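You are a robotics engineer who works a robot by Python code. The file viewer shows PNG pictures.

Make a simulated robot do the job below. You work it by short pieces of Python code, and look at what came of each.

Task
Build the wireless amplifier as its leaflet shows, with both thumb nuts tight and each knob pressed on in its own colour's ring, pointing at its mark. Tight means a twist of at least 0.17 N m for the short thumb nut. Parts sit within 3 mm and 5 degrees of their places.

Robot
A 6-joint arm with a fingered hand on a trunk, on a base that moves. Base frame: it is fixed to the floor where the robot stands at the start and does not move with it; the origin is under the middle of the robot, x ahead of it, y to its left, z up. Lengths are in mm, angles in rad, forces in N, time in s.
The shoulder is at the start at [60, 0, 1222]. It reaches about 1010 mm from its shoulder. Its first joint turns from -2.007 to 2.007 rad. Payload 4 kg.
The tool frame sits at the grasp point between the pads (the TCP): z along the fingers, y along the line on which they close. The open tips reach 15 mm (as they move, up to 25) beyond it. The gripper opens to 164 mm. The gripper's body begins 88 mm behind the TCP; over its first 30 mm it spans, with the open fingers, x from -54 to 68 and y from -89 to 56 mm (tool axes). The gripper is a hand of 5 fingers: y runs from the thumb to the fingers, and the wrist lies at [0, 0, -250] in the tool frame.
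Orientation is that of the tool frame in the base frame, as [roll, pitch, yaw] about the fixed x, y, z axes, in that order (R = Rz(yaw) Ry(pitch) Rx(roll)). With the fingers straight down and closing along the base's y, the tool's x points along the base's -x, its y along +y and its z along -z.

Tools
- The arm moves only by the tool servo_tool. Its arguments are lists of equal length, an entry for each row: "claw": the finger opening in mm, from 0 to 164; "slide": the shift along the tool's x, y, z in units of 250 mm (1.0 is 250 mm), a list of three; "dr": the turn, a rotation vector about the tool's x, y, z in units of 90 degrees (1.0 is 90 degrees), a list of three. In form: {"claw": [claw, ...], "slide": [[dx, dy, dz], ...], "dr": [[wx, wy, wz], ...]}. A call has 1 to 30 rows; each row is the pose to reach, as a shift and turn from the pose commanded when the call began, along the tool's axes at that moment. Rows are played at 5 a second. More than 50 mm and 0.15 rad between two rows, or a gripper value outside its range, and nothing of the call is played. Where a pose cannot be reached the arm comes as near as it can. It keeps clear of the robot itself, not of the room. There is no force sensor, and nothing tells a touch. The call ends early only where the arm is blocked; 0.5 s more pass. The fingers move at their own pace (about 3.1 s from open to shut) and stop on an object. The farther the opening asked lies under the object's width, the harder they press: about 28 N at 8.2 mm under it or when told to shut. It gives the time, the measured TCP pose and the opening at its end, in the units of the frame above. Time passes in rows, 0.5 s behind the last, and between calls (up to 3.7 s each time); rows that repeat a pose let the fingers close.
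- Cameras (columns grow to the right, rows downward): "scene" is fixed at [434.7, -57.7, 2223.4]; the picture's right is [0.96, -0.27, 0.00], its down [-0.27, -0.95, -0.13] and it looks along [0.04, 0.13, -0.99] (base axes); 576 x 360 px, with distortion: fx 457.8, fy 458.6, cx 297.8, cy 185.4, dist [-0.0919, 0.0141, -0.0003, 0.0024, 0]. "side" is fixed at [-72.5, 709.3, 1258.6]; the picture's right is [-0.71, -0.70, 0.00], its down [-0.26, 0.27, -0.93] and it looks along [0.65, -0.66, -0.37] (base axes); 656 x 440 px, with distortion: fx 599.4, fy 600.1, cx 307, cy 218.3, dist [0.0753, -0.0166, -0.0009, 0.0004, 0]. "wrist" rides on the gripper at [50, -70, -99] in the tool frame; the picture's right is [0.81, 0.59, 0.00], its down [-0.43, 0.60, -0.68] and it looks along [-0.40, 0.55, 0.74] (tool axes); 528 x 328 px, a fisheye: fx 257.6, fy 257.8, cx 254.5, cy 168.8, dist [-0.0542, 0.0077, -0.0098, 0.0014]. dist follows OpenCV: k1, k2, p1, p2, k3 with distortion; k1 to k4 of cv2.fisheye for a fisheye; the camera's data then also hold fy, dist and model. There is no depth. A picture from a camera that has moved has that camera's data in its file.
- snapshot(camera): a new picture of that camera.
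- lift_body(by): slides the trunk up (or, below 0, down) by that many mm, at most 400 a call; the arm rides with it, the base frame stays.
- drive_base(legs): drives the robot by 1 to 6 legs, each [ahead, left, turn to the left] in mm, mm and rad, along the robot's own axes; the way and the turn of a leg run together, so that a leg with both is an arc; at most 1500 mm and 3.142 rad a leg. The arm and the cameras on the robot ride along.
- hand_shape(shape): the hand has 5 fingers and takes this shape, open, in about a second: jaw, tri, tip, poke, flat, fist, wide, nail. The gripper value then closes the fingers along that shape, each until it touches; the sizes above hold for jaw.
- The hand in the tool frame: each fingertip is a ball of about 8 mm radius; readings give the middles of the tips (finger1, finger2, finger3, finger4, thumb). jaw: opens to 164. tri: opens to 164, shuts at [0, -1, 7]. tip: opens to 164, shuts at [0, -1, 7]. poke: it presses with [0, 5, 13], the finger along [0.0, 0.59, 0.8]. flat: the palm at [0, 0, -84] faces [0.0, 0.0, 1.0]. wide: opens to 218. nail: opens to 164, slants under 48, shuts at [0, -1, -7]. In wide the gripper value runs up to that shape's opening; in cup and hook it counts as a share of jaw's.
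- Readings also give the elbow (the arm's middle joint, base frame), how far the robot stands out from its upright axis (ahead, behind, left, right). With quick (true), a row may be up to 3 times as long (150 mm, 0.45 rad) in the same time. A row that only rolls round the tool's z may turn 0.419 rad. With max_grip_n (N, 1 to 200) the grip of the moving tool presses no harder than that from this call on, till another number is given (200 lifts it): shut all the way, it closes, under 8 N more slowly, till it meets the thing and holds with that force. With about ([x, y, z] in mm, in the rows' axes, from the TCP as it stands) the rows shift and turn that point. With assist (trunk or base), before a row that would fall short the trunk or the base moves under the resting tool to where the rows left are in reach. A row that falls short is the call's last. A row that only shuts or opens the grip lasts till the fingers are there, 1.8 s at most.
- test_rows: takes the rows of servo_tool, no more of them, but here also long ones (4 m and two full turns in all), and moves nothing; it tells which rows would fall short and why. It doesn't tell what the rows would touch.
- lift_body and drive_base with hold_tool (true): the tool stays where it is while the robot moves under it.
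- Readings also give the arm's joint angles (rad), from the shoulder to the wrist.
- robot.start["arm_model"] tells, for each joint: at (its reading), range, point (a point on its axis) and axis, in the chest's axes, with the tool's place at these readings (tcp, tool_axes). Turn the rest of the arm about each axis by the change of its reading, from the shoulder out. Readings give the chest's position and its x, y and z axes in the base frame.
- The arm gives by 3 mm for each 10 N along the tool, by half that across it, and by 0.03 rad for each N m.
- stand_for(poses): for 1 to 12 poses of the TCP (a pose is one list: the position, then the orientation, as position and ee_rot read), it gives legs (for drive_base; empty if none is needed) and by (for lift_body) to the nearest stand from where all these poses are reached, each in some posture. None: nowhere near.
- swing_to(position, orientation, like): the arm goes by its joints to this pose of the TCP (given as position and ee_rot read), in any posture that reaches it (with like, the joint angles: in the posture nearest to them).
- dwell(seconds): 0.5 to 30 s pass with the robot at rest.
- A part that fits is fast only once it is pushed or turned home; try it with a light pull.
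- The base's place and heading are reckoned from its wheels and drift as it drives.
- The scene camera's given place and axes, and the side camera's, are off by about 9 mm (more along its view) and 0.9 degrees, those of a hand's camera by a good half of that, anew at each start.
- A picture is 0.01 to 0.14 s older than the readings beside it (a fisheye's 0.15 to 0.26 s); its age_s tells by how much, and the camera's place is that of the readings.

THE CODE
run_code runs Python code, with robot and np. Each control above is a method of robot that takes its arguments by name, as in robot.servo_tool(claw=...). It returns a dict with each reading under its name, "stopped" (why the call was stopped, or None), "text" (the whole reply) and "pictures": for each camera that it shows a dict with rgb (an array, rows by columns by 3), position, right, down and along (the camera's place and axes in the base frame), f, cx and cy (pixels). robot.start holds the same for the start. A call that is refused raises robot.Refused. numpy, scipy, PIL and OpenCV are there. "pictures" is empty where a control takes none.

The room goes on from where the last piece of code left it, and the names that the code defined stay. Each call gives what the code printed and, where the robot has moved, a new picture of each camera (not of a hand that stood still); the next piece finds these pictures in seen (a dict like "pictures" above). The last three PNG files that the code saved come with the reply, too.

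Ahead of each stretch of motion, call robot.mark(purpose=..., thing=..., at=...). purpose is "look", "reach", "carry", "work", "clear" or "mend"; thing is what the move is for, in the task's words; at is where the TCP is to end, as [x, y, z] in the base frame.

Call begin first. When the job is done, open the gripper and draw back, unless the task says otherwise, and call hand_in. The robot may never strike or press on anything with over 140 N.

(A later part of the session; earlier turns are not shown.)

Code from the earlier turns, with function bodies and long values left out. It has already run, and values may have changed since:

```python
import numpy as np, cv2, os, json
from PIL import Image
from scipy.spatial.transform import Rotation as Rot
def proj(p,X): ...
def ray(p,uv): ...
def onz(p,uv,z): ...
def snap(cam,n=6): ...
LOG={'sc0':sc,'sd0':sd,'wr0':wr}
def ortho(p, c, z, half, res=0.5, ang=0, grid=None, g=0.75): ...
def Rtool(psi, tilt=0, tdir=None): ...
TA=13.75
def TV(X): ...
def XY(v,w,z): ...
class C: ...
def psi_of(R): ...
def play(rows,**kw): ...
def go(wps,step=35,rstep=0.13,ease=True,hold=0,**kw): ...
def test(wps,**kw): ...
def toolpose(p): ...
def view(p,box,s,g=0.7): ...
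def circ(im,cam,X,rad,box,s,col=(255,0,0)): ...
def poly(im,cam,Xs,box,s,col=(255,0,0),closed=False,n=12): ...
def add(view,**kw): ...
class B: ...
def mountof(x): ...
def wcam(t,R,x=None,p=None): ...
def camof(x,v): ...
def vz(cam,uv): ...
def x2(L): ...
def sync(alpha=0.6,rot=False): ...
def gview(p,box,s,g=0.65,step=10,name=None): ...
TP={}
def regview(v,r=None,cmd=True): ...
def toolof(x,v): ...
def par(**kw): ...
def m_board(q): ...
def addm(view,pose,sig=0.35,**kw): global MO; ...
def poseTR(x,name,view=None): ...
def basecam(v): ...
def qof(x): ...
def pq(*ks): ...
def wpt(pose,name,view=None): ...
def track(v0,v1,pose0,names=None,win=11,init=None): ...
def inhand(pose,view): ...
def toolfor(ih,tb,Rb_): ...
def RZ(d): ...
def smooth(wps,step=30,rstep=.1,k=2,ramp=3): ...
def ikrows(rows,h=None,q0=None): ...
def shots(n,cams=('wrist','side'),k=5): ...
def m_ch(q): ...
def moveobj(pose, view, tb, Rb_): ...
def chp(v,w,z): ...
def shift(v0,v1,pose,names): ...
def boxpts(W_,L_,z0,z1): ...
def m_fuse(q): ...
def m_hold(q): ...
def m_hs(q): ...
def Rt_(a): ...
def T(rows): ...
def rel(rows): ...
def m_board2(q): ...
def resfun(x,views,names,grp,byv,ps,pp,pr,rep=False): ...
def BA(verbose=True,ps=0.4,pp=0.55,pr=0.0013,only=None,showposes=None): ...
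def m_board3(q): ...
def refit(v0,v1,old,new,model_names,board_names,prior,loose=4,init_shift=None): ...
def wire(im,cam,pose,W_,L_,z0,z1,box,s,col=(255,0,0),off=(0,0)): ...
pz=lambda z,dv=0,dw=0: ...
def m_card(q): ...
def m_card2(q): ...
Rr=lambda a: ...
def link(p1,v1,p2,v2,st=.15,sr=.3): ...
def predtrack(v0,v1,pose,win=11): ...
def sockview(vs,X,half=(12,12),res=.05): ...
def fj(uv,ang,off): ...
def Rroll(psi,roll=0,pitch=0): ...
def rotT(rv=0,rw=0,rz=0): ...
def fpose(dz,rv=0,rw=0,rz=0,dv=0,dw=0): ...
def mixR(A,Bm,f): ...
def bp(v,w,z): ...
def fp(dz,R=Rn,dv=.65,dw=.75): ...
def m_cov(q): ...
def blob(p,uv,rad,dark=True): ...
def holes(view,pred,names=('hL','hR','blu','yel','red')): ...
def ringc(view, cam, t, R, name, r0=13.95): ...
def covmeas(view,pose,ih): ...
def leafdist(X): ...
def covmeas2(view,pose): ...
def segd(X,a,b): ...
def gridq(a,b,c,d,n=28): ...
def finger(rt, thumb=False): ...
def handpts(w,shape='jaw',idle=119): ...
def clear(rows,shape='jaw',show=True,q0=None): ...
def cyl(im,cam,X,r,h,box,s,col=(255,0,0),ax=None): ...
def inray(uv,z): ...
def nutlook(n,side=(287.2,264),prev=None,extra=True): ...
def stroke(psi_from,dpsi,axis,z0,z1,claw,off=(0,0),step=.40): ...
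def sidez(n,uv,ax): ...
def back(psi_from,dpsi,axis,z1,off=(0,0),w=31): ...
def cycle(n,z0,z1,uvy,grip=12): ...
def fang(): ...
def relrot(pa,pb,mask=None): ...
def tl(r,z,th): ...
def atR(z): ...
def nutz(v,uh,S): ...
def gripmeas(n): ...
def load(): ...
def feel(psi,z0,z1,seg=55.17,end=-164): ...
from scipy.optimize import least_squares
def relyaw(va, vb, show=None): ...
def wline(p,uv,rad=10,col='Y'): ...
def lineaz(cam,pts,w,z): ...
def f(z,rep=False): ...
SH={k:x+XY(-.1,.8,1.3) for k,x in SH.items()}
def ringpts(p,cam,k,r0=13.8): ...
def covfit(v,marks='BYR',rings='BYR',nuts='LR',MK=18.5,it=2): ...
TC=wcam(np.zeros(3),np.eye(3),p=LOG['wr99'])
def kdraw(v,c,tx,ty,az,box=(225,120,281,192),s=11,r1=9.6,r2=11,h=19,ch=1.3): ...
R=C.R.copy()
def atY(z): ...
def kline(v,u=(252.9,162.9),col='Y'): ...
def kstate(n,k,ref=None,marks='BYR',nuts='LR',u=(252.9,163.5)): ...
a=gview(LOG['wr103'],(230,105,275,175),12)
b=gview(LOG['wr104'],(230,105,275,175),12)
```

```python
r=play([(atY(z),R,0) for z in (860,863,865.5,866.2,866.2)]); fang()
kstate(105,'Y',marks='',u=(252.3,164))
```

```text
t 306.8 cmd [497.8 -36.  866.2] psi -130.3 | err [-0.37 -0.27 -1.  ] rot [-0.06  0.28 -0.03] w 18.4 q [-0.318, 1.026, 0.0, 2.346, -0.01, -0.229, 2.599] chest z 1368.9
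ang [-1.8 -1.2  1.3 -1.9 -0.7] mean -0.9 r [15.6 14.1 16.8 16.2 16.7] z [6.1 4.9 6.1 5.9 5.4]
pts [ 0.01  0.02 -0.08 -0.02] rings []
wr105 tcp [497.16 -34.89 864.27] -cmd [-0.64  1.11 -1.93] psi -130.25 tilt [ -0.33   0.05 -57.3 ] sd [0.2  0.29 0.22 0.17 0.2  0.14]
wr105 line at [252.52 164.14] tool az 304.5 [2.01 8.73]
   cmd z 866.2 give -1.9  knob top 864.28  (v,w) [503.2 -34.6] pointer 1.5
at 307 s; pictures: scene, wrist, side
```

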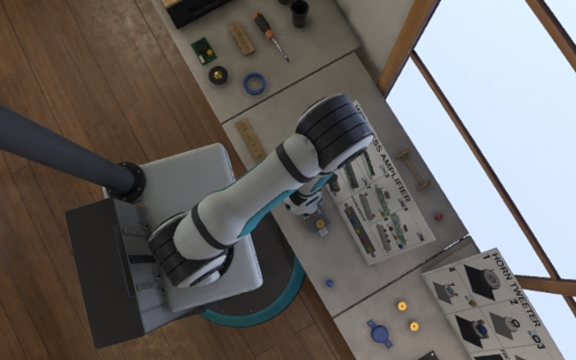

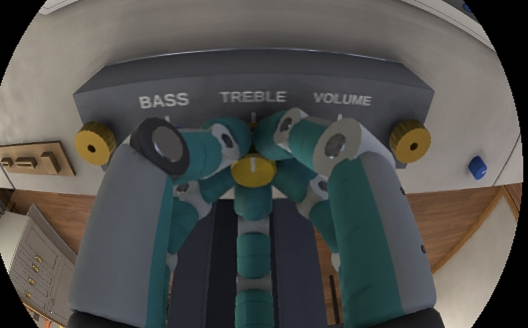

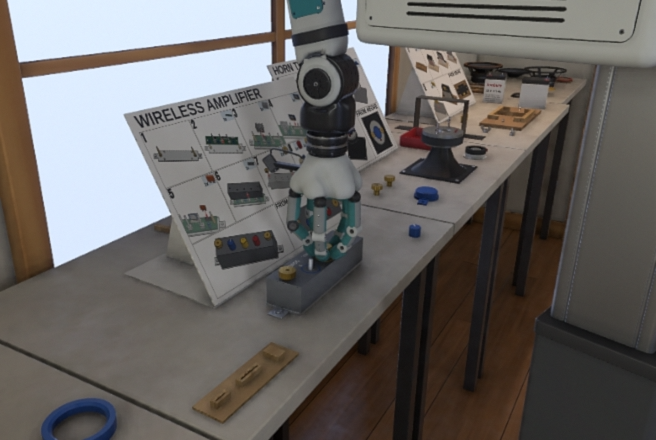

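```python
robot.mark(purpose='clear',thing='yellow knob',at=list(atY(863.5)))
r=play([(atY(864),R,0),(atY(863.3),R,0),(atY(863.5),R,30),(atY(863.5),R,30),(atY(863.5),R,30)]); fang()
kstate(106,'Y',marks='',u=(252.3,164))
gview(LOG['wr106'],(210,100,300,200),10,name='a.png')
# blue knob from the last views
ims=[]
for v in ('wr97','wr98'):
    cam=wcam(*TP[v]); u0=proj(cam,XY(447.5,-293.5,817)[None])[0]; ul,pts,w=wline(LOG[v],u0,5,'B'); print(v,u0,ul,lineaz(cam,pts,w,817))
    q=dict(cam); q['rgb']=LOG[v]['rgb']; im=ortho(q,XY(445,-289,0),817,16,.1,TA,g=.8); cv2.circle(im,(160,160),96,(255,0,0),1); cv2.drawMarker(im,(160,160),(255,0,0),cv2.MARKER_CROSS,15,1); ims.append(im)
for v in ('wr81','wr96'):
    q=dict(B.cam.get(v) or wcam(*TP[v])); q['rgb']=LOG[v]['rgb']; im=ortho(q,XY(445,-289,0),817,16,.1,TA,g=.8); cv2.circle(im,(160,160),96,(255,0,0),1); cv2.drawMarker(im,(160,160),(255,0,0),cv2.MARKER_CROSS,15,1); ims.append(im)
Image.fromarray(np.hstack(ims)).save('b.png')
```

```text
t 308.7 cmd [497.8 -36.  863.5] psi -130.3 | err [-0.31 -0.9   0.2 ] rot [-0.09  0.12 -0.09] w 30.5 q [-0.316, 1.033, 0.0, 2.344, -0.005, -0.232, 2.594] chest z 1369.1
ang [ 1.4  0.5  1.6 -0.9  1. ] mean 0.7 r [22.4 21.9 22.5 22.8 22.5] z [5.4 6.3 7.  6.9 6.5]
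pts [-0.01  0.   -0.04 -0.01] rings []
wr106 tcp [497.59 -35.49 863.38] -cmd [-0.21  0.51 -0.12] psi -130.32 tilt [ -0.16   0.03 -57.3 ] sd [0.19 0.28 0.22 0.17 0.2  0.14]
wr106 line at [250.05 165.09] tool az 305.9 [1.96 8.88]
   cmd z 863.5 give -0.1  knob top 863.58  (v,w) [503.2 -34.1] pointer 0.1
wr97 [218.52 246.41] [220.22 247.64] (array([ 449.24, -294.59]), np.float64(115.26225921239272), array([ 3.82, 12.57]))
wr98 [215.4  246.31] [217.65 248.47] (array([ 450.06, -295.65]), np.float64(115.5217273347724), array([ 3.24, 12.12]))
at 309 s; pictures: scene, wrist, side, a.png, b.png
```

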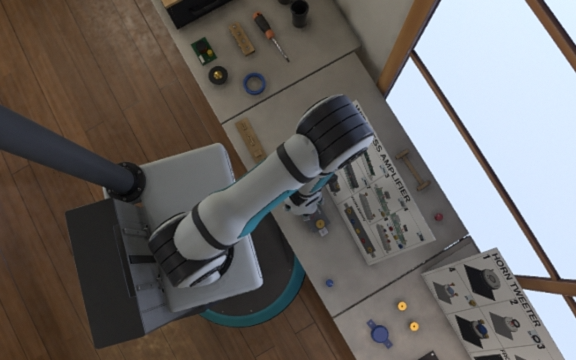

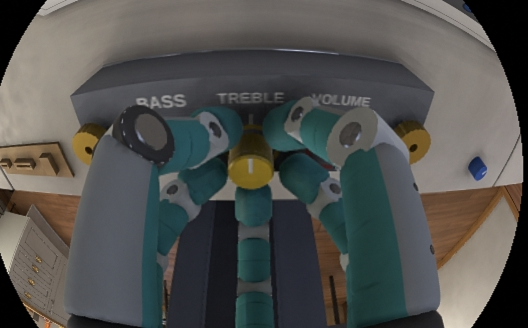

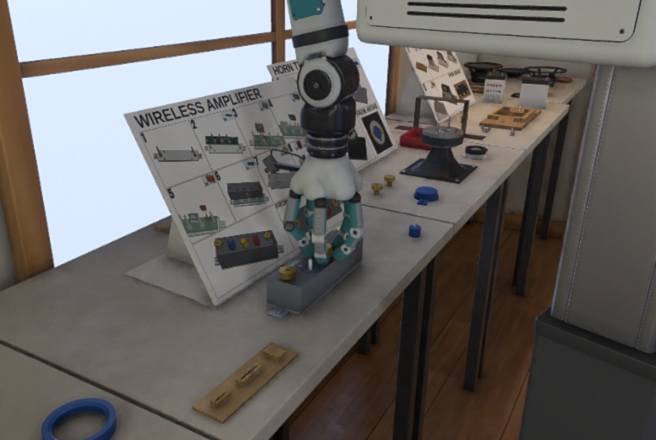

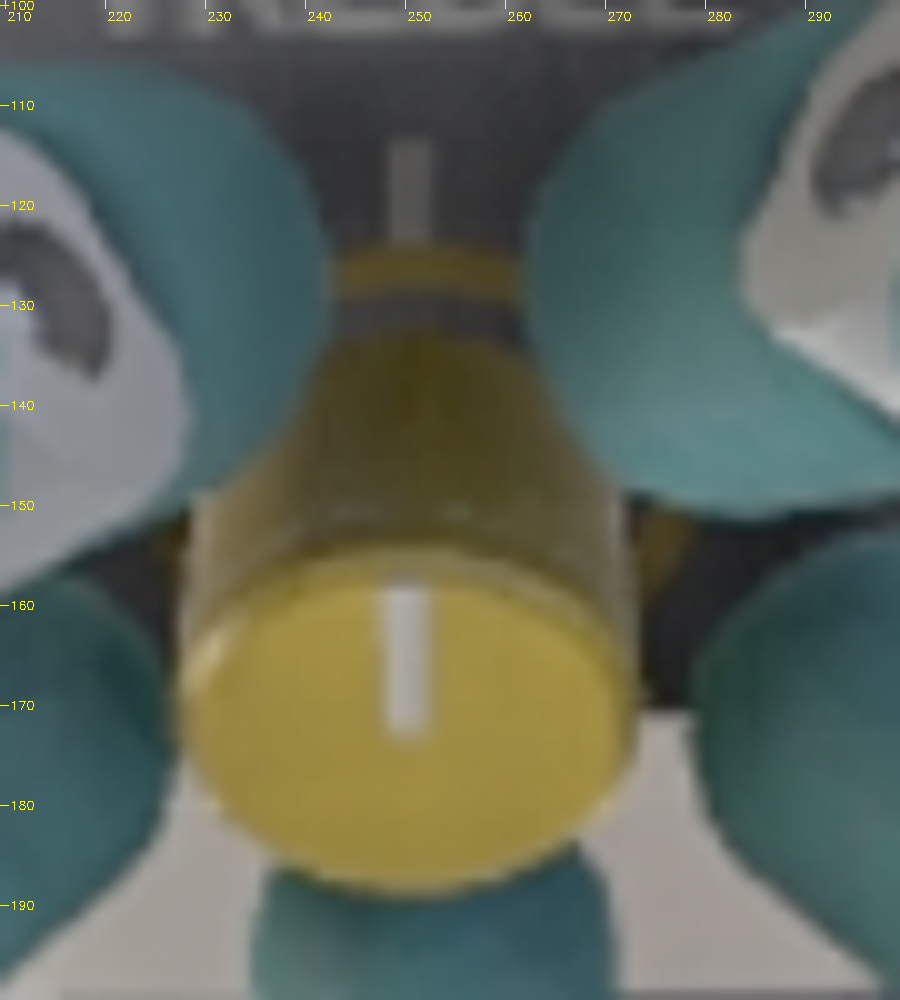

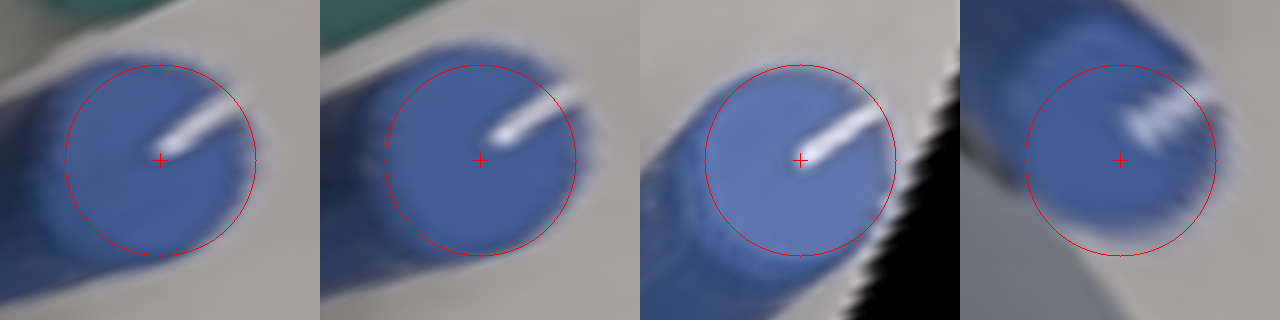

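```python
wps=[(XY(497.5,-37,888),Rtool(-131),30),(XY(480,-100,896),Rtool(-146),33),(XY(453,-235,880),Rtool(-184),36),(XY(446,-285,848),Rtool(-196),36),(XY(445.9,-289.2,833),Rtool(-198),36),(XY(445.9,-289.2,821),Rtool(-198),36)]
rows=smooth(wps,step=30,rstep=.14)
for p_,R_,w_ in rows: print(TV(p_)[0].round(0),round(psi_of(R_)),round(w_),end=' | ')
print(len(rows),T(rows),clear(rows,'jaw',False))
```

```text
[498. -37. 870.] -130 30 | [497. -41. 882.] -131 30 | [492. -56. 890.] -135 31 | [485. -83. 894.] -142 32 | [ 478. -111.  894.] -149 33 | [ 472. -138.  891.] -157 34 | [ 467. -166.  888.] -165 34 | [ 461. -194.  885.] -172 35 | [ 456. -221.  881.] 180 36 | [ 451. -247.  872.] 173 36 | [ 448. -271.  856.] 167 36 | [ 446. -284.  841.] 163 36 | [ 446. -288.  828.] 162 36 | [ 446. -289.  821.] 162 36 | 14 every row is in reach 65.62282778683614
at 309 s; pictures: scene, wrist, side
```

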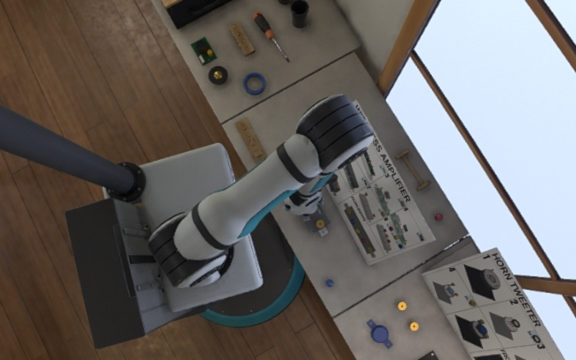

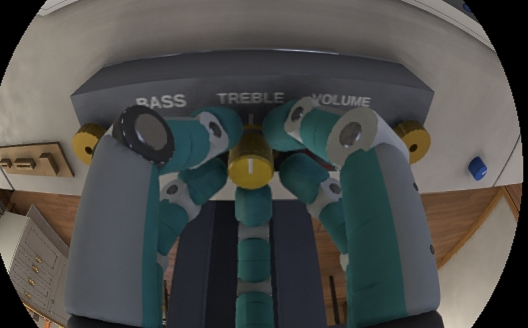

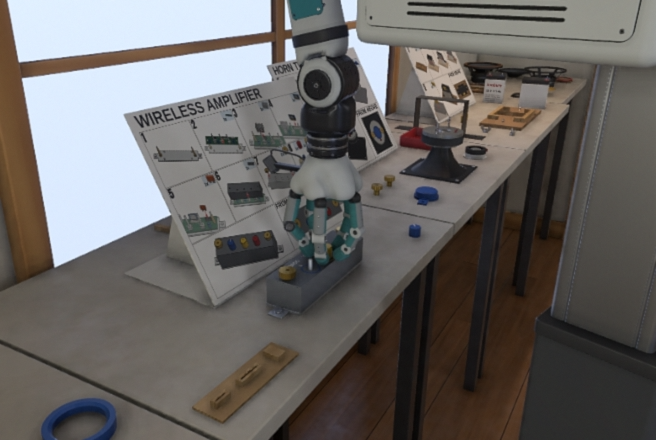

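```python
rows[0]=(XY(497.9,-35.4,869),Rtool(-130.25),30); rows[1]=(XY(497.8,-36,882),Rtool(-131),30); rows[2]=(XY(494,-51,891),Rtool(-134),31)
robot.mark(purpose='reach',thing='blue knob',at=list(rows[-1][0]))
r=play(rows); fang()
```

```text
t 312.5 cmd [ 445.9 -289.2  821. ] psi 162.0 | err [-0.1  -0.57 -0.4 ] rot [ 0.02  0.03 -0.12] w 34.9 q [0.586, 1.154, 0.0, 2.14, 0.0, -0.152, 2.871] chest z 1369.5
ang [-0.1 -0.1  0.8  0.5 -0.5] mean 0.1 r [25.  26.6 25.4 25.2 25.4] z [7.7 6.4 6.7 6.7 6.8]
at 313 s; pictures: scene, wrist, side
```

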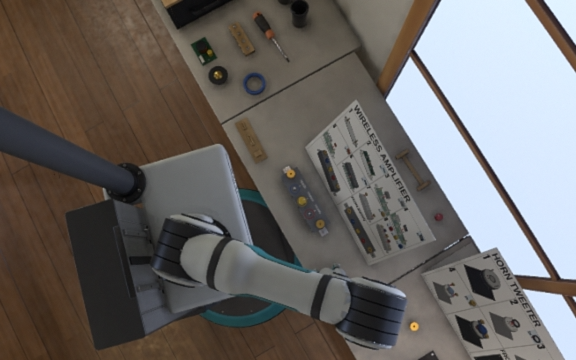

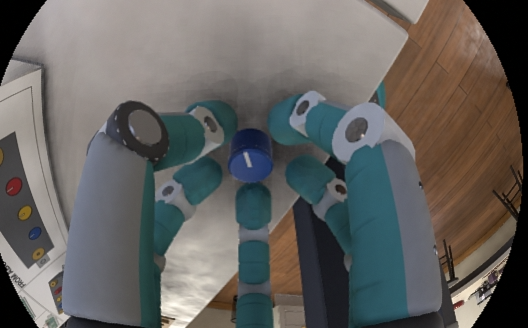

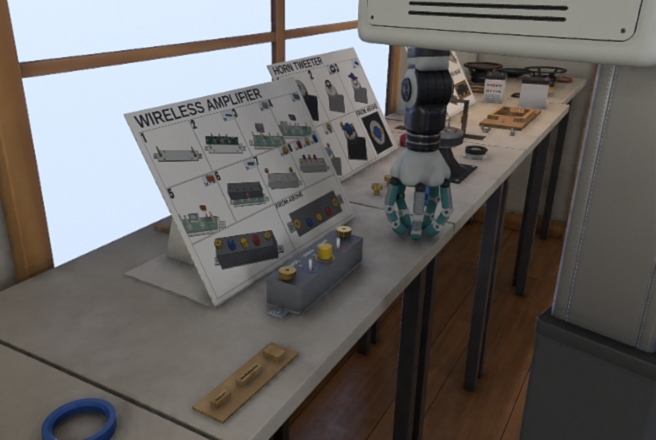

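```python
shots(107,k=12)
gview(LOG['wr107'],(200,110,310,210),9,name='a.png')
kline('wr107',(252,162),'B')
gview(LOG['sd107'],(270,215,370,295),10,name='b.png')
```

```text
wr107 line at [247.18 159.2 ] tool az 293.4 [1.82 8.92]
at 313 s; pictures: a.png, b.png
```

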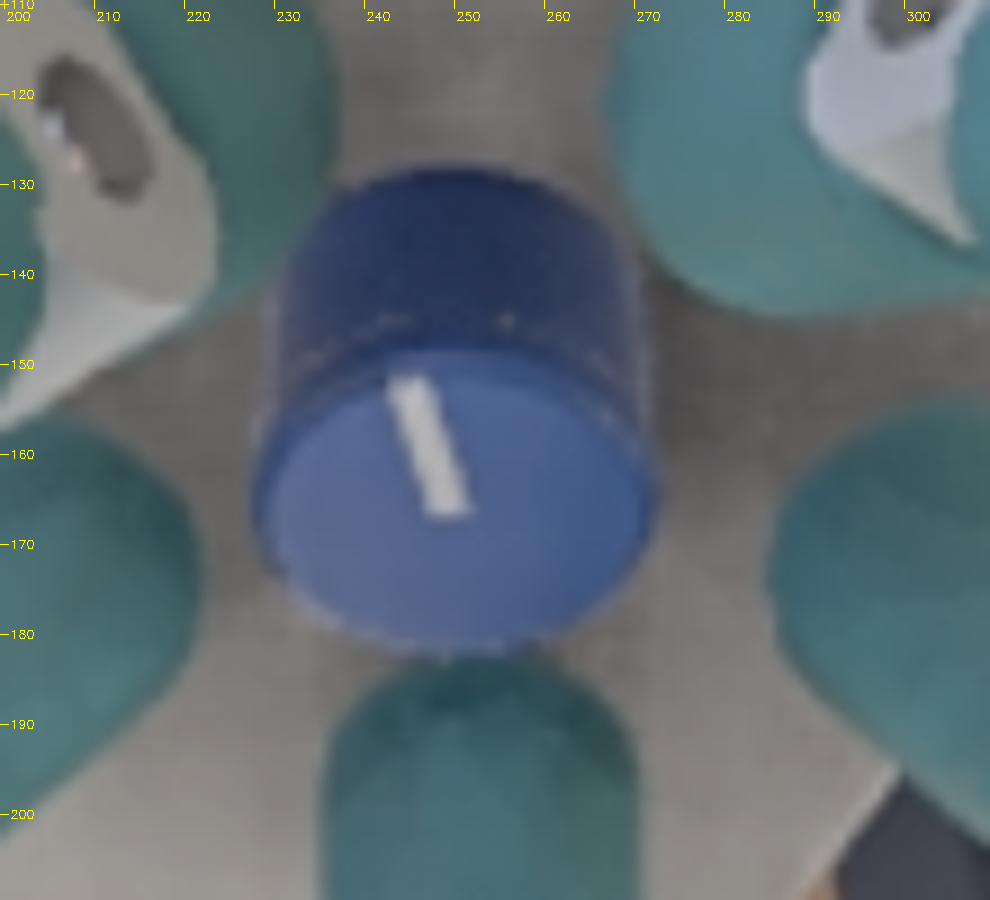

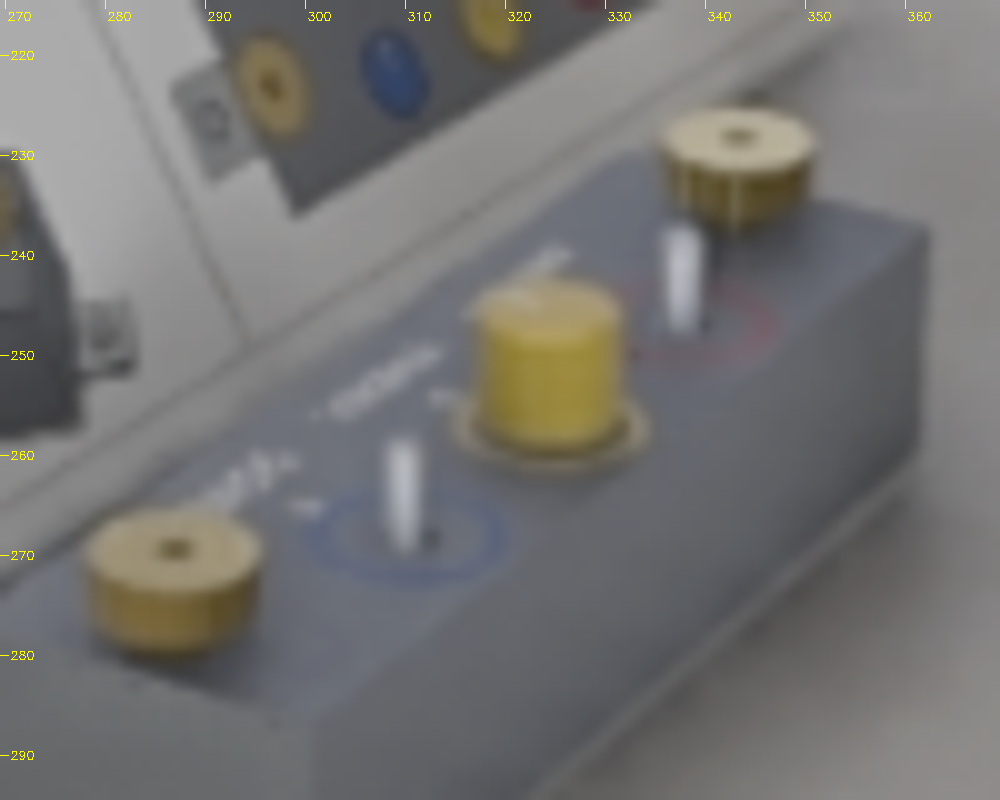

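```python
p1=XY(447.3,-288.7,820.2); R=Rtool(165)
r=play([(p1,R,30),(p1,R,0),(p1,R,0)],max_grip_n=12); fang()
shots(108,k=12); ul,az=kline('wr108',(250,162),'B')
gview(LOG['wr108'],(200,110,310,210),9,name='a.png')
psiB=az-90+TA-360; print('final psi',psiB)
```

```text
t 314.2 cmd [ 447.3 -288.7  820.2] psi 165.0 | err [-1.21 -0.72 -0.3 ] rot [ 0.07  0.13 -0.02] w 18.4 q [0.581, 1.155, 0.0, 2.136, 0.003, -0.15, 2.817] chest z 1369.5
ang [-0.9  0.4  0.2 -4.7 -0.4] mean -1.1 r [17.9 17.7 14.7 13.5 16. ] z [5.7 5.8 5.6 6.7 6.4]
wr108 line at [255.03 160.42] tool az 300.1 [1.85 9.22]
final psi -136.11458059502343
at 314 s; pictures: scene, wrist, side, a.png
```

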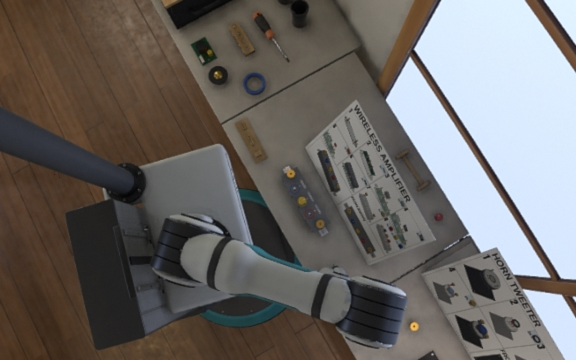

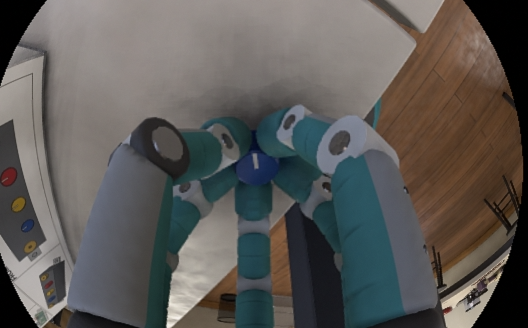

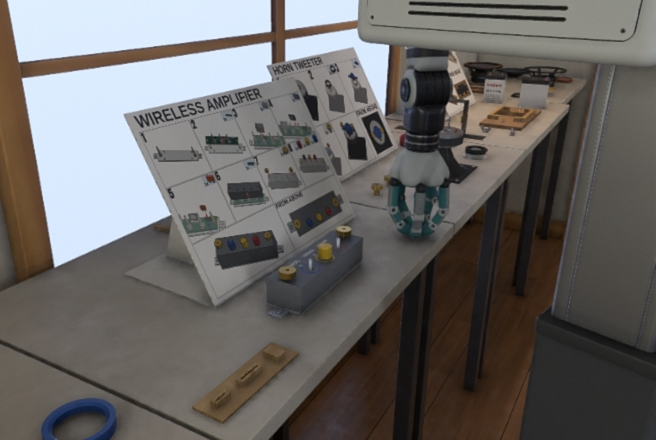

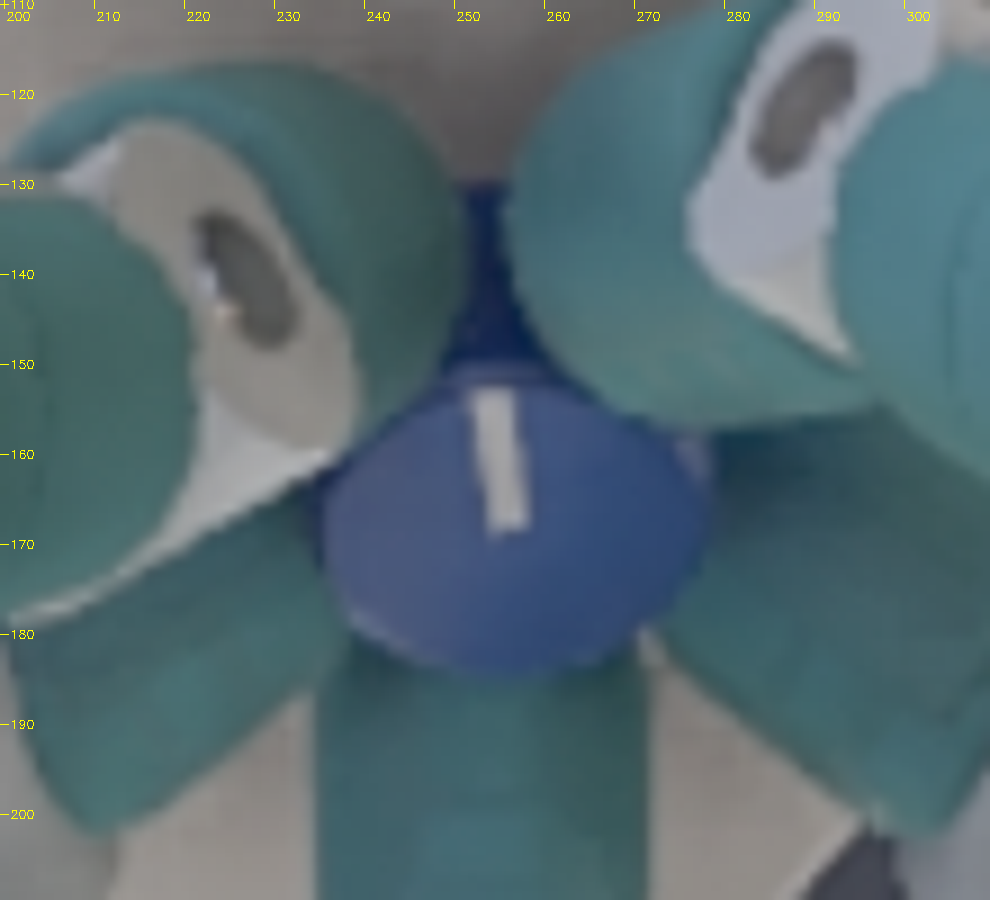

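```python
LOG['wr108']=snap('wrist',24)
def topfit(v,c0,col,skip=(),r1=9.6,tilt0=(0,0),zc=2.5,rng=1.1):
    img=cv2.GaussianBlur(LOG[v]['rgb'].astype(np.float32),(0,0),.5); z=np.r_[onz(TC,c0,zc)[0],tilt0]
    an=np.radians([a for a in range(0,360,6) if not any((a-s0)%360<=(s1-s0)%360 for s0,s1 in skip)])
    circ=lambda z,rr:z[:3]+(np.stack([np.outer(np.cos(an),rr),np.outer(np.sin(an),rr),np.zeros((len(an),len(rr)))],-1))@Rot.from_rotvec(np.radians([z[3],z[4],0])).as_matrix().T
    for it in range(4):
        rr=np.arange(r1-rng,r1+rng,.05); u=proj(TC,circ(z,rr).reshape(-1,3)).astype(np.float32).reshape(len(an),len(rr),2)
        s=cv2.remap(img,u[...,0],u[...,1],cv2.INTER_CUBIC); g=np.linalg.norm(s[:,4:]-s[:,:-4],axis=-1); j=g.argmax(1)+2; U=u[np.arange(len(an)),j]; ok=(j>2)&(j<len(rr)-3)&(g.max(1)>1.0)
        def f(z):
            Rk=Rot.from_rotvec(np.radians([z[3],z[4],0])).as_matrix(); n=Rk[:,2]; d=ray(TC,U[ok]); o=TC['position']; P=o+d*(((z[:3]-o)@n)/(d@n))[:,None]
            return np.r_[(np.linalg.norm(P-z[:3],axis=1)-r1)/.15,(z[2]-zc)/1.]
        s_=least_squares(f,z,loss='cauchy'); z=s_.x
    print(v,'centre',z[:3].round(2),'tilt',z[3:].round(1),'n',ok.sum(),'med',np.median(abs(s_.fun)).round(2),'sd',np.sqrt(np.diag(np.linalg.inv(s_.jac.T@s_.jac))).round(2))
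    box=(225,125,285,192); im=kdraw(v,z[:3],z[3],z[4],300,box,10,r1)
    for q in U[ok]: cv2.circle(im,(int((q[0]-box[0]+.5)*10),int((q[1]-box[1]+.5)*10)),2,(0,255,0),-1)
    return z,im
z1,i1=topfit('wr107',(249.7,167.3),'B',zc=4); z2,i2=topfit('wr108',(256,169),'B',tilt0=(-3,3))
z3,i3=topfit('wr99',(252.9,170.9),'Y')
Image.fromarray(np.hstack([i1,i2,i3])).save('a.png')
```

```text
wr107 centre [ 2.99 -5.69 -2.59] tilt [ 2.6 -2.7] n 57 med 1.11 sd [0.28 0.36 0.5  0.69 0.81]
wr108 centre [ 4.62 -3.49 -3.29] tilt [ 1.4 -4.4] n 57 med 1.23 sd [0.31 0.41 0.56 0.72 0.82]
wr99 centre [ 2.71 -3.94 -3.61] tilt [1.1 2. ] n 60 med 0.77 sd [0.35 0.48 0.63 0.64 0.57]
at 314 s; pictures: a.png
```

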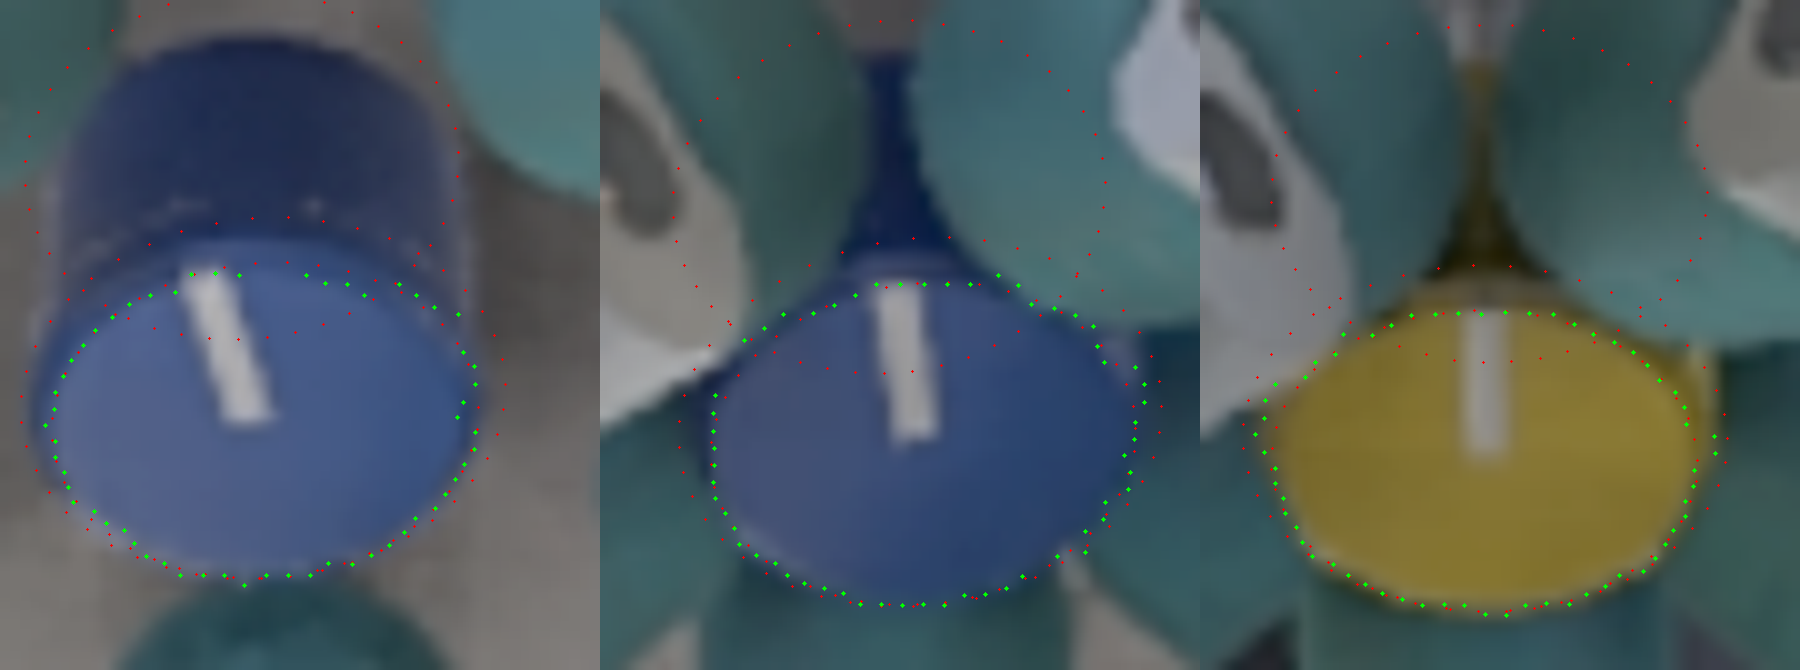

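```python
def botedge(v,xs,y0,y1):
    a=LOG[v]['rgb'].astype(float); f=a[...,2]-a[...,0]; g=a.mean(2); out=[]
    for x in xs:
        c=g[y0:y1,x]; hi,lo=c[:2].mean(),c[-2:].mean(); out.append(y0-.5+np.clip((c-lo)/(hi-lo),0,1).sum())
    return np.round(out,2)
print(botedge('wr108',range(250,258),125,135)); print(botedge('wr107',range(243,258),123,133))
LOG['sd108']=snap('side',30); LOG['sd107']=LOG['sd107']
a=gview(LOG['wr108'],(238,118,272,150),18); b=gview(LOG['sd108'],(398,213,432,245),18); c=gview(LOG['sd107'],(398,213,432,245),18)
Image.fromarray(np.hstack([a,b,c])).save('a.png')
```

```text
[129.11 129.51 129.88 129.84 129.83 129.5  132.44 128.98]
[128.93 128.65 128.28 127.95 127.85 127.75 127.66 127.6  127.65 127.66 127.73 127.98 128.15 128.34 128.66]
at 314 s; pictures: a.png
```

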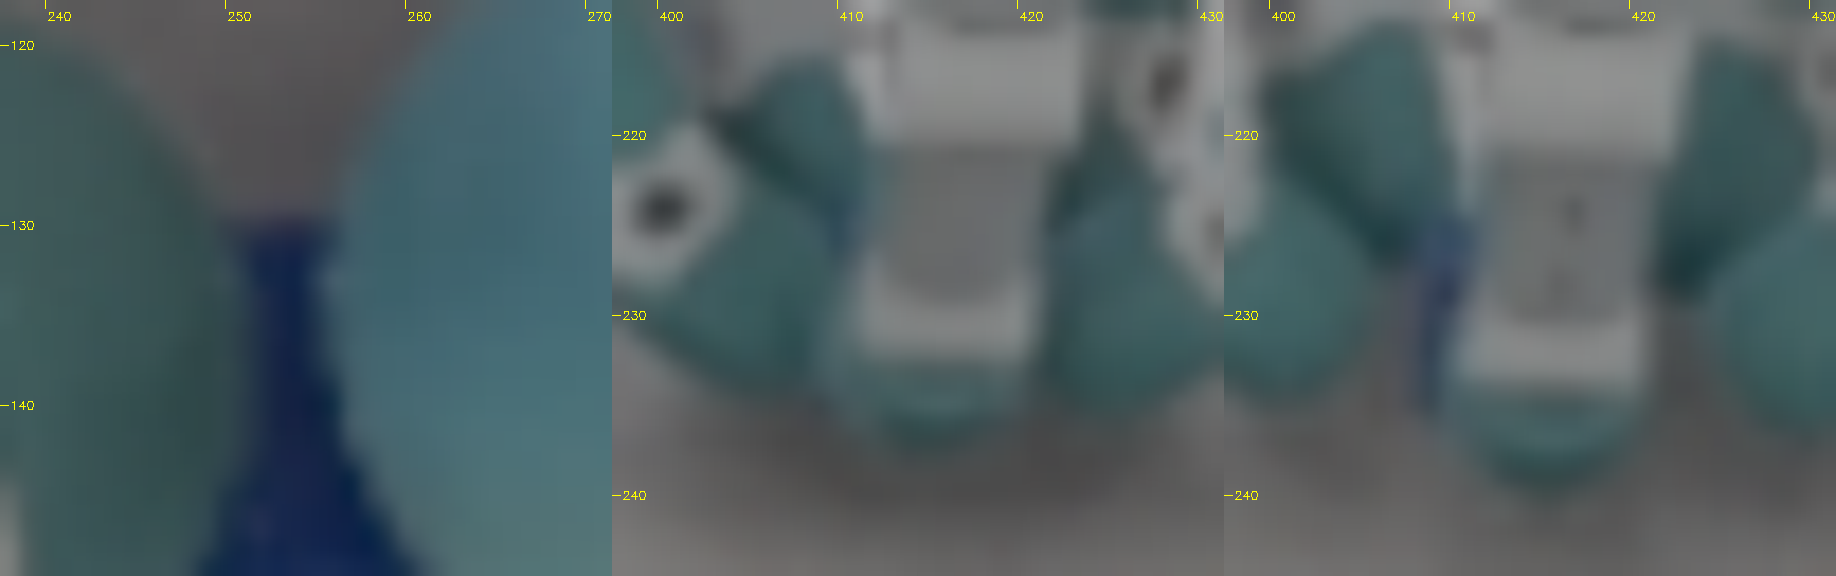

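```python
wps=[(XY(447.5,-286,850),Rtool(-191),0),(XY(455,-220,888),Rtool(-177),0),(XY(477,-90,904),Rtool(-153),0),(XY(494,0,899),Rtool(-138),0),(XY(498.3,9.3,886.5),Rtool(-136.1),0)]
rows=smooth(wps,step=30,rstep=.14)
print(len(rows),T(rows),clear(rows,'jaw',False))
robot.mark(purpose='carry',thing='blue knob',at=list(rows[-1][0]))
r=play(rows); fang()
```

```text
15 every row is in reach 74.85284311330426
t 318.1 cmd [498.3   9.3 886.5] psi -136.1 | err [ 0.32 -0.77  1.7 ] rot [ 0.07 -0.13 -0.2 ] w 18.5 q [-0.485, 0.955, 0.0, 2.374, -0.003, -0.192, 2.864] chest z 1369.7
ang [ 0.7  0.4 -0.3 -2.6 -0.7] mean -0.5 r [16.9 17.7 16.3 13.2 15.3] z [6.9 5.8 5.1 5.5 5.9]
at 318 s; pictures: scene, wrist, side
```

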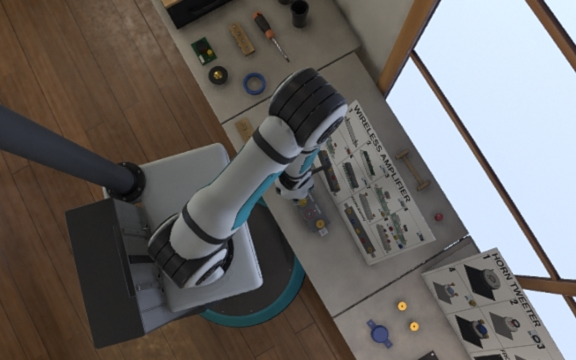

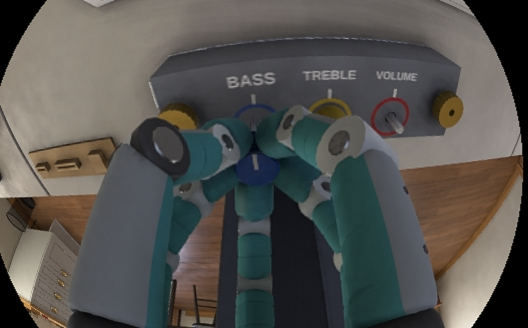

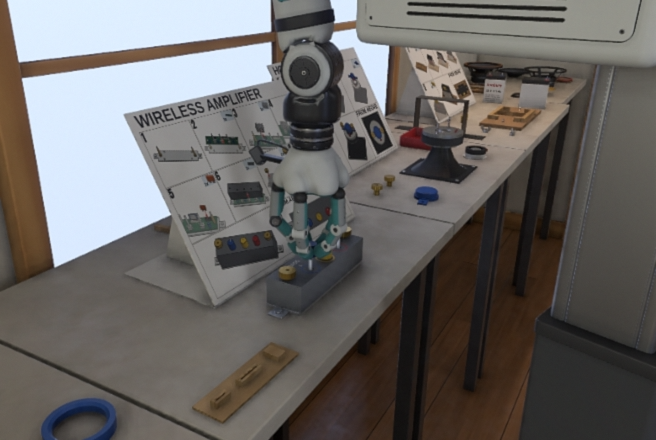

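```python
shots(109,k=24); v='wr109'
gview(LOG[v],(120,60,420,220),4,name='a.png')
a=gview(LOG[v],(228,110,284,192),11); b=gview(LOG['sd109'],(285,230,340,285),16)
b=np.pad(b,((0,a.shape[0]-b.shape[0]),(0,0),(0,0))); Image.fromarray(np.hstack([a,b])).save('b.png')
kline(v,(254,161),'B')
```

```text
wr109 line at [254.92 161.88] tool az 299.4 [1.86 9.22]
at 318 s; pictures: a.png, b.png
```

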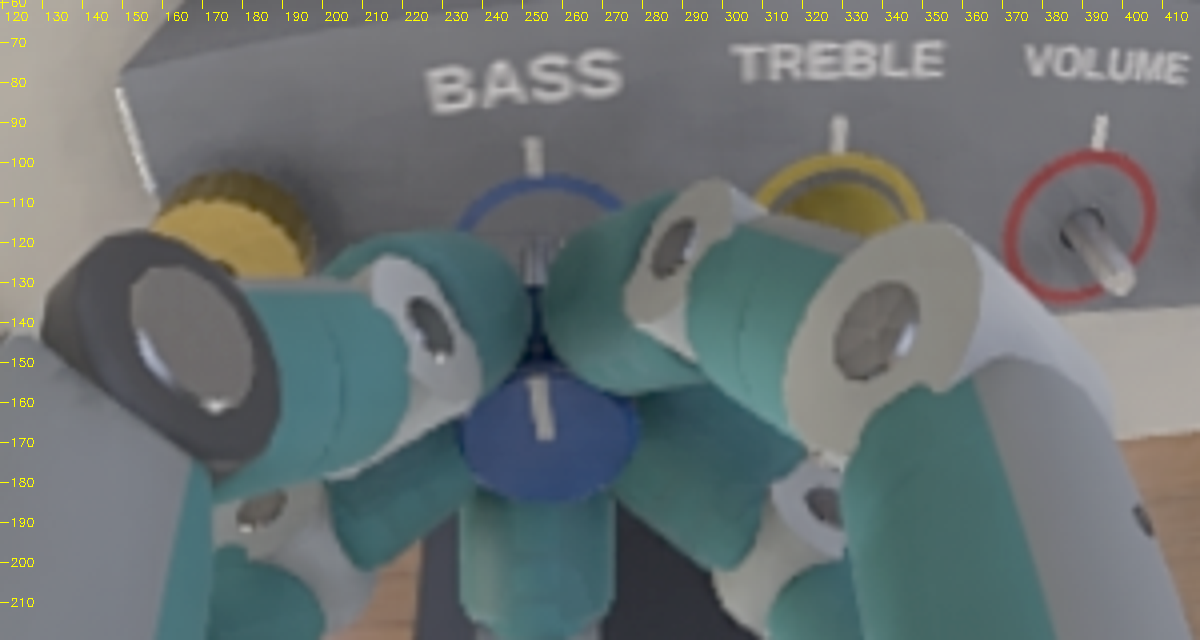

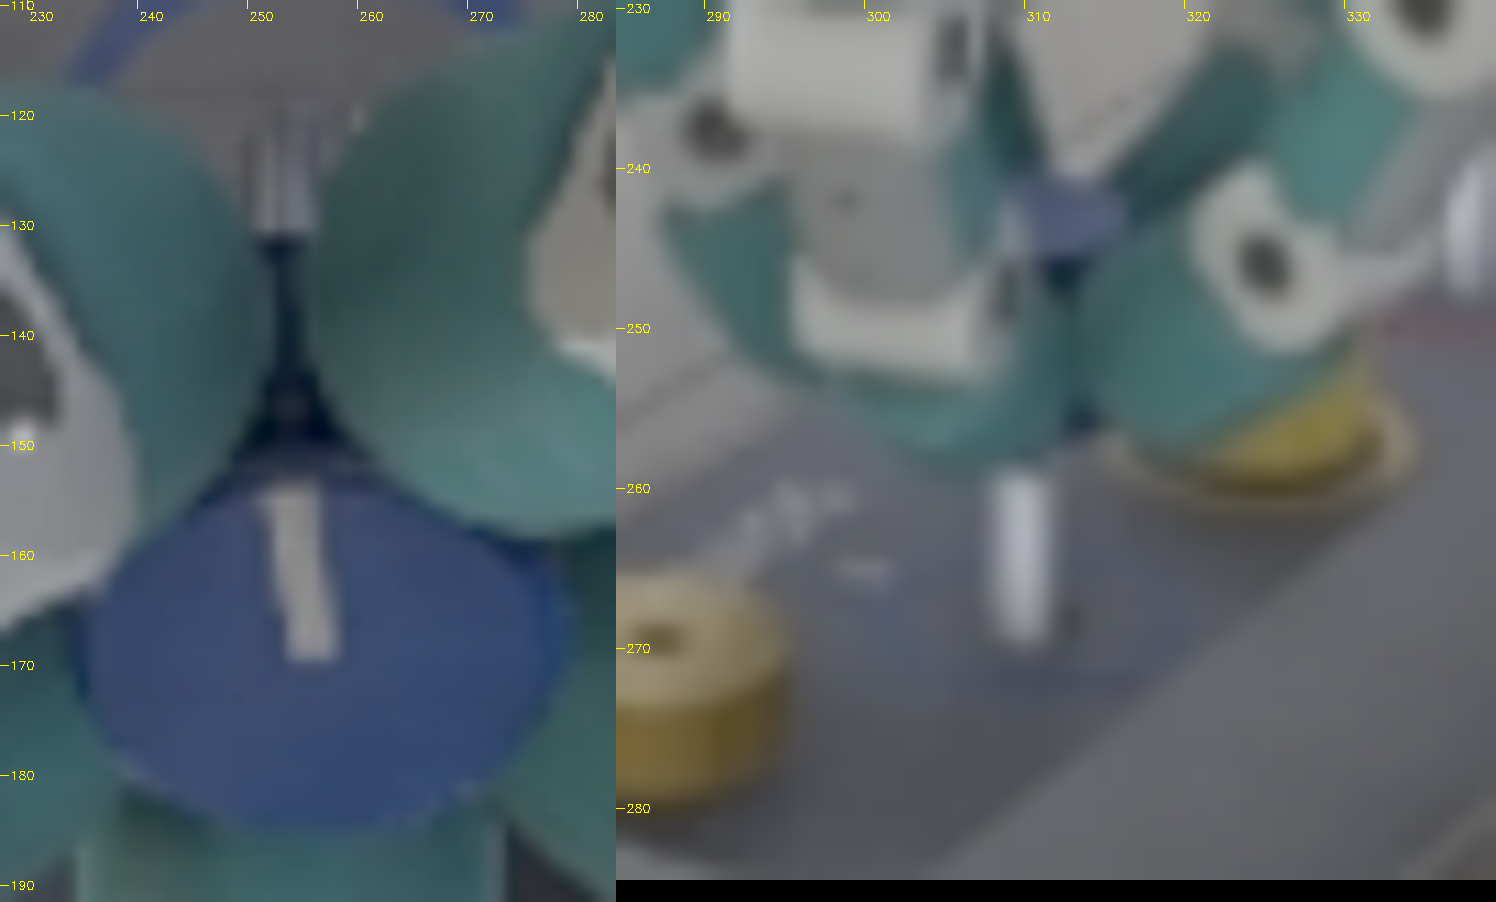

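```python
t,R_,cam=covfit('wr109',MK=17.95,nuts='R')
def ellfit(v,c0,skip=(),zc=2.5,r0=10.1,sz=.3):
    img=cv2.GaussianBlur(LOG[v]['rgb'].astype(np.float32),(0,0),.5); z=np.r_[onz(TC,c0,zc)[0],0,0,r0]
    an=np.radians([a for a in range(0,360,5) if not any((a-s0)%360<=(s1-s0)%360 for s0,s1 in skip)])
    circ=lambda z,rr:z[:3]+(np.stack([np.outer(np.cos(an),rr),np.outer(np.sin(an),rr),np.zeros((len(an),len(rr)))],-1))@Rot.from_rotvec(np.radians([z[3],z[4],0])).as_matrix().T
    for it,rng in enumerate((1.3,1,.8,.7)):
        rr=np.arange(z[5]-rng,z[5]+rng,.05); u=proj(TC,circ(z,rr).reshape(-1,3)).astype(np.float32).reshape(len(an),len(rr),2)
        s=cv2.remap(img,u[...,0],u[...,1],cv2.INTER_CUBIC); g=np.linalg.norm(s[:,6:]-s[:,:-6],axis=-1); j=g.argmax(1)+3; U=u[np.arange(len(an)),j]; ok=(j>3)&(j<len(rr)-4)&(g.max(1)>1.5)
        def f(z):
            Rk=Rot.from_rotvec(np.radians([z[3],z[4],0])).as_matrix(); n=Rk[:,2]; d=ray(TC,U[ok]); o=TC['position']; P=o+d*(((z[:3]-o)@n)/(d@n))[:,None]
            return np.r_[(np.linalg.norm(P-z[:3],axis=1)-z[5])/.15,(z[2]-zc)/sz]
        s_=least_squares(f,z,loss='soft_l1'); z=s_.x
    lat=z[3]*np.cos(np.radians(126))+z[4]*np.sin(np.radians(126))
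    print(v,'centre',z[:3].round(2),'uv',proj(TC,z[None,:3])[0],'tilt',z[3:5].round(1),'lateral %.1f'%lat,'r %.2f'%z[5],'n',ok.sum(),'med',np.median(abs(s_.fun)).round(2))
    box=(225,125,285,192); im=kdraw(v,z[:3],z[3],z[4],300,box,10,z[5])
    for q in U[ok]: cv2.circle(im,(int((q[0]-box[0]+.5)*10),int((q[1]-box[1]+.5)*10)),2,(0,255,0),-1)
    return z,im
sk=((20,55),(197,235))
o=[ellfit('wr107',(249.7,167.3),sk,4),ellfit('wr109',(256,170),sk),ellfit('wr99',(252.9,170.9),sk)]
ellfit('wr97',(254.3,168.3),sk,3.7); ellfit('wr106',(250,173.5),sk,0); ellfit('wr108',(256,169),sk)
Image.fromarray(np.hstack([x[1] for x in o])).save('a.png')
print(botedge('wr109',range(251,257),126,136))
```

```text
pts [ 0.12  0.38  0.03  0.43  0.01  0.16 -0.58  0.  ] rings [(18, np.float64(-0.09), np.float64(0.09)), (3, np.float64(-0.25), np.float64(0.13)), (56, np.float64(-0.08), np.float64(0.11))]
wr109 tcp [498.26  11.03 886.37] -cmd [-0.04  1.73 -0.13] psi -136.53 tilt [  0.1    0.05 -57.3 ] sd [0.25 0.16 0.38 0.17 0.18 0.12]
wr107 centre [-1.03 -0.94  3.95] uv [250.34 167.82] tilt [-0.4  0.7] lateral 0.8 r 9.95 n 52 med 1.08
wr109 centre [1.04 1.06 2.44] uv [256.27 170.5 ] tilt [4.1 2.3] lateral -0.5 r 11.15 n 47 med 1.38
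wr99 centre [-0.73  0.63  2.44] uv [252.79 171.58] tilt [1.6 2. ] lateral 0.7 r 10.37 n 55 med 1.05
wr97 centre [0.6  0.36 3.65] uv [254.65 168.33] tilt [-1.   0.4] lateral 0.9 r 10.06 n 53 med 0.86
wr106 centre [-1.33 -0.68 -0.05] uv [250.14 174.11] tilt [-0.3  0.7] lateral 0.8 r 10.07 n 56 med 0.95
wr108 centre [1.24 0.55 2.45] uv [255.98 169.68] tilt [-0.1 -0.6] lateral -0.4 r 10.48 n 49 med 1.06
[130.64 130.66 130.59 130.68 130.78 131.57]
at 318 s; pictures: a.png
```

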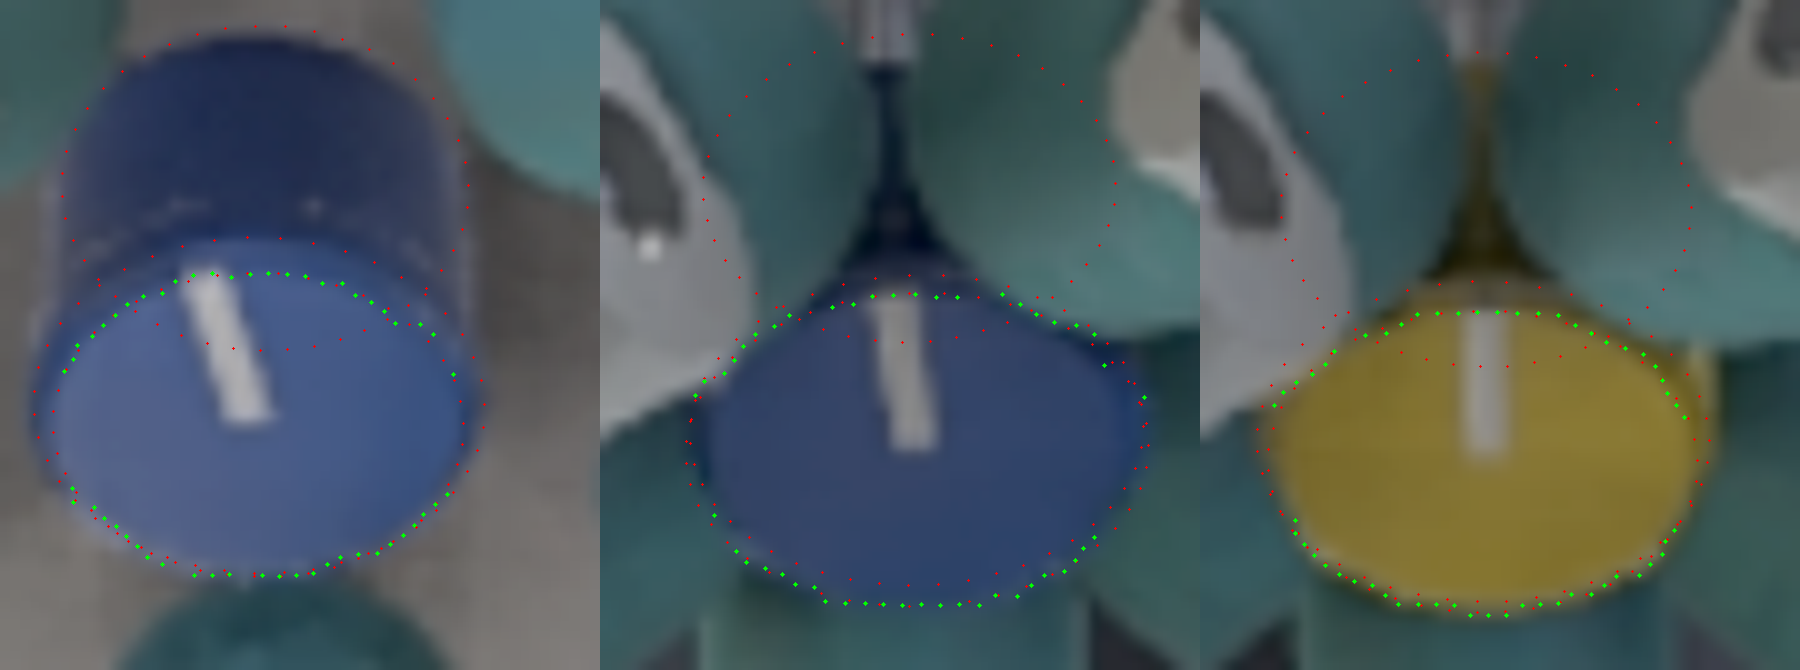

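```python
bot=t+R_@np.array([.8,1.3,21.6]); tgt=SH['B']+XY(0,.25,0); d=(tgt-bot); print(TV(bot),TV(tgt),TV(d))
pB=C.p+np.r_[d[:2],0]; R=C.R.copy()
def atB(z): return np.r_[pB[:2],z]
print(TV(pB))
r=play([(atB(z),R,0) for z in (885,882.5,881,879.5,878,877,877)]); fang()
kstate(110,'B',nuts='R',u=(254.9,162))
a=gview(LOG['wr109'],(210,110,300,210),7); b=gview(LOG['wr110'],(210,110,300,210),7)
Image.fromarray(np.hstack([a,b])).save('a.png')
```

```text
[[497.56   9.71 864.77]] [[498.09   9.74 859.78]] [[ 0.53  0.03 -4.99]]
[[498.83   9.33 886.5 ]]
t 319.7 cmd [498.83   9.33 877.  ] psi -136.1 | err [2.35 0.84 2.7 ] rot [ 0.07 -0.13 -0.2 ] w 18.7 q [-0.482, 0.981, 0.0, 2.356, -0.003, -0.197, 2.862] chest z 1369.8
ang [-2.9 -3.8  2.7 -2.6 -0.7] mean -1.5 r [17.1 16.5 15.4 13.2 15.3] z [5.6 5.  5.1 5.5 5.9]
pts [-0.11  0.    0.15 -0.    0.15 -0.04 -0.36  0.05] rings []
wr110 tcp [499.03   9.55 878.29] -cmd [0.2  0.21 1.29] psi -136.38 tilt [  0.13   0.13 -57.3 ] sd [0.29 0.21 0.46 0.18 0.2  0.14]
wr110 line at [254.83 162.21] tool az 299.9 [1.86 9.1 ]
   cmd z 877.0 give 1.3  knob top 874.82  (v,w) [503.1   8.3] pointer -0.0
at 320 s; pictures: scene, wrist, side, a.png
```

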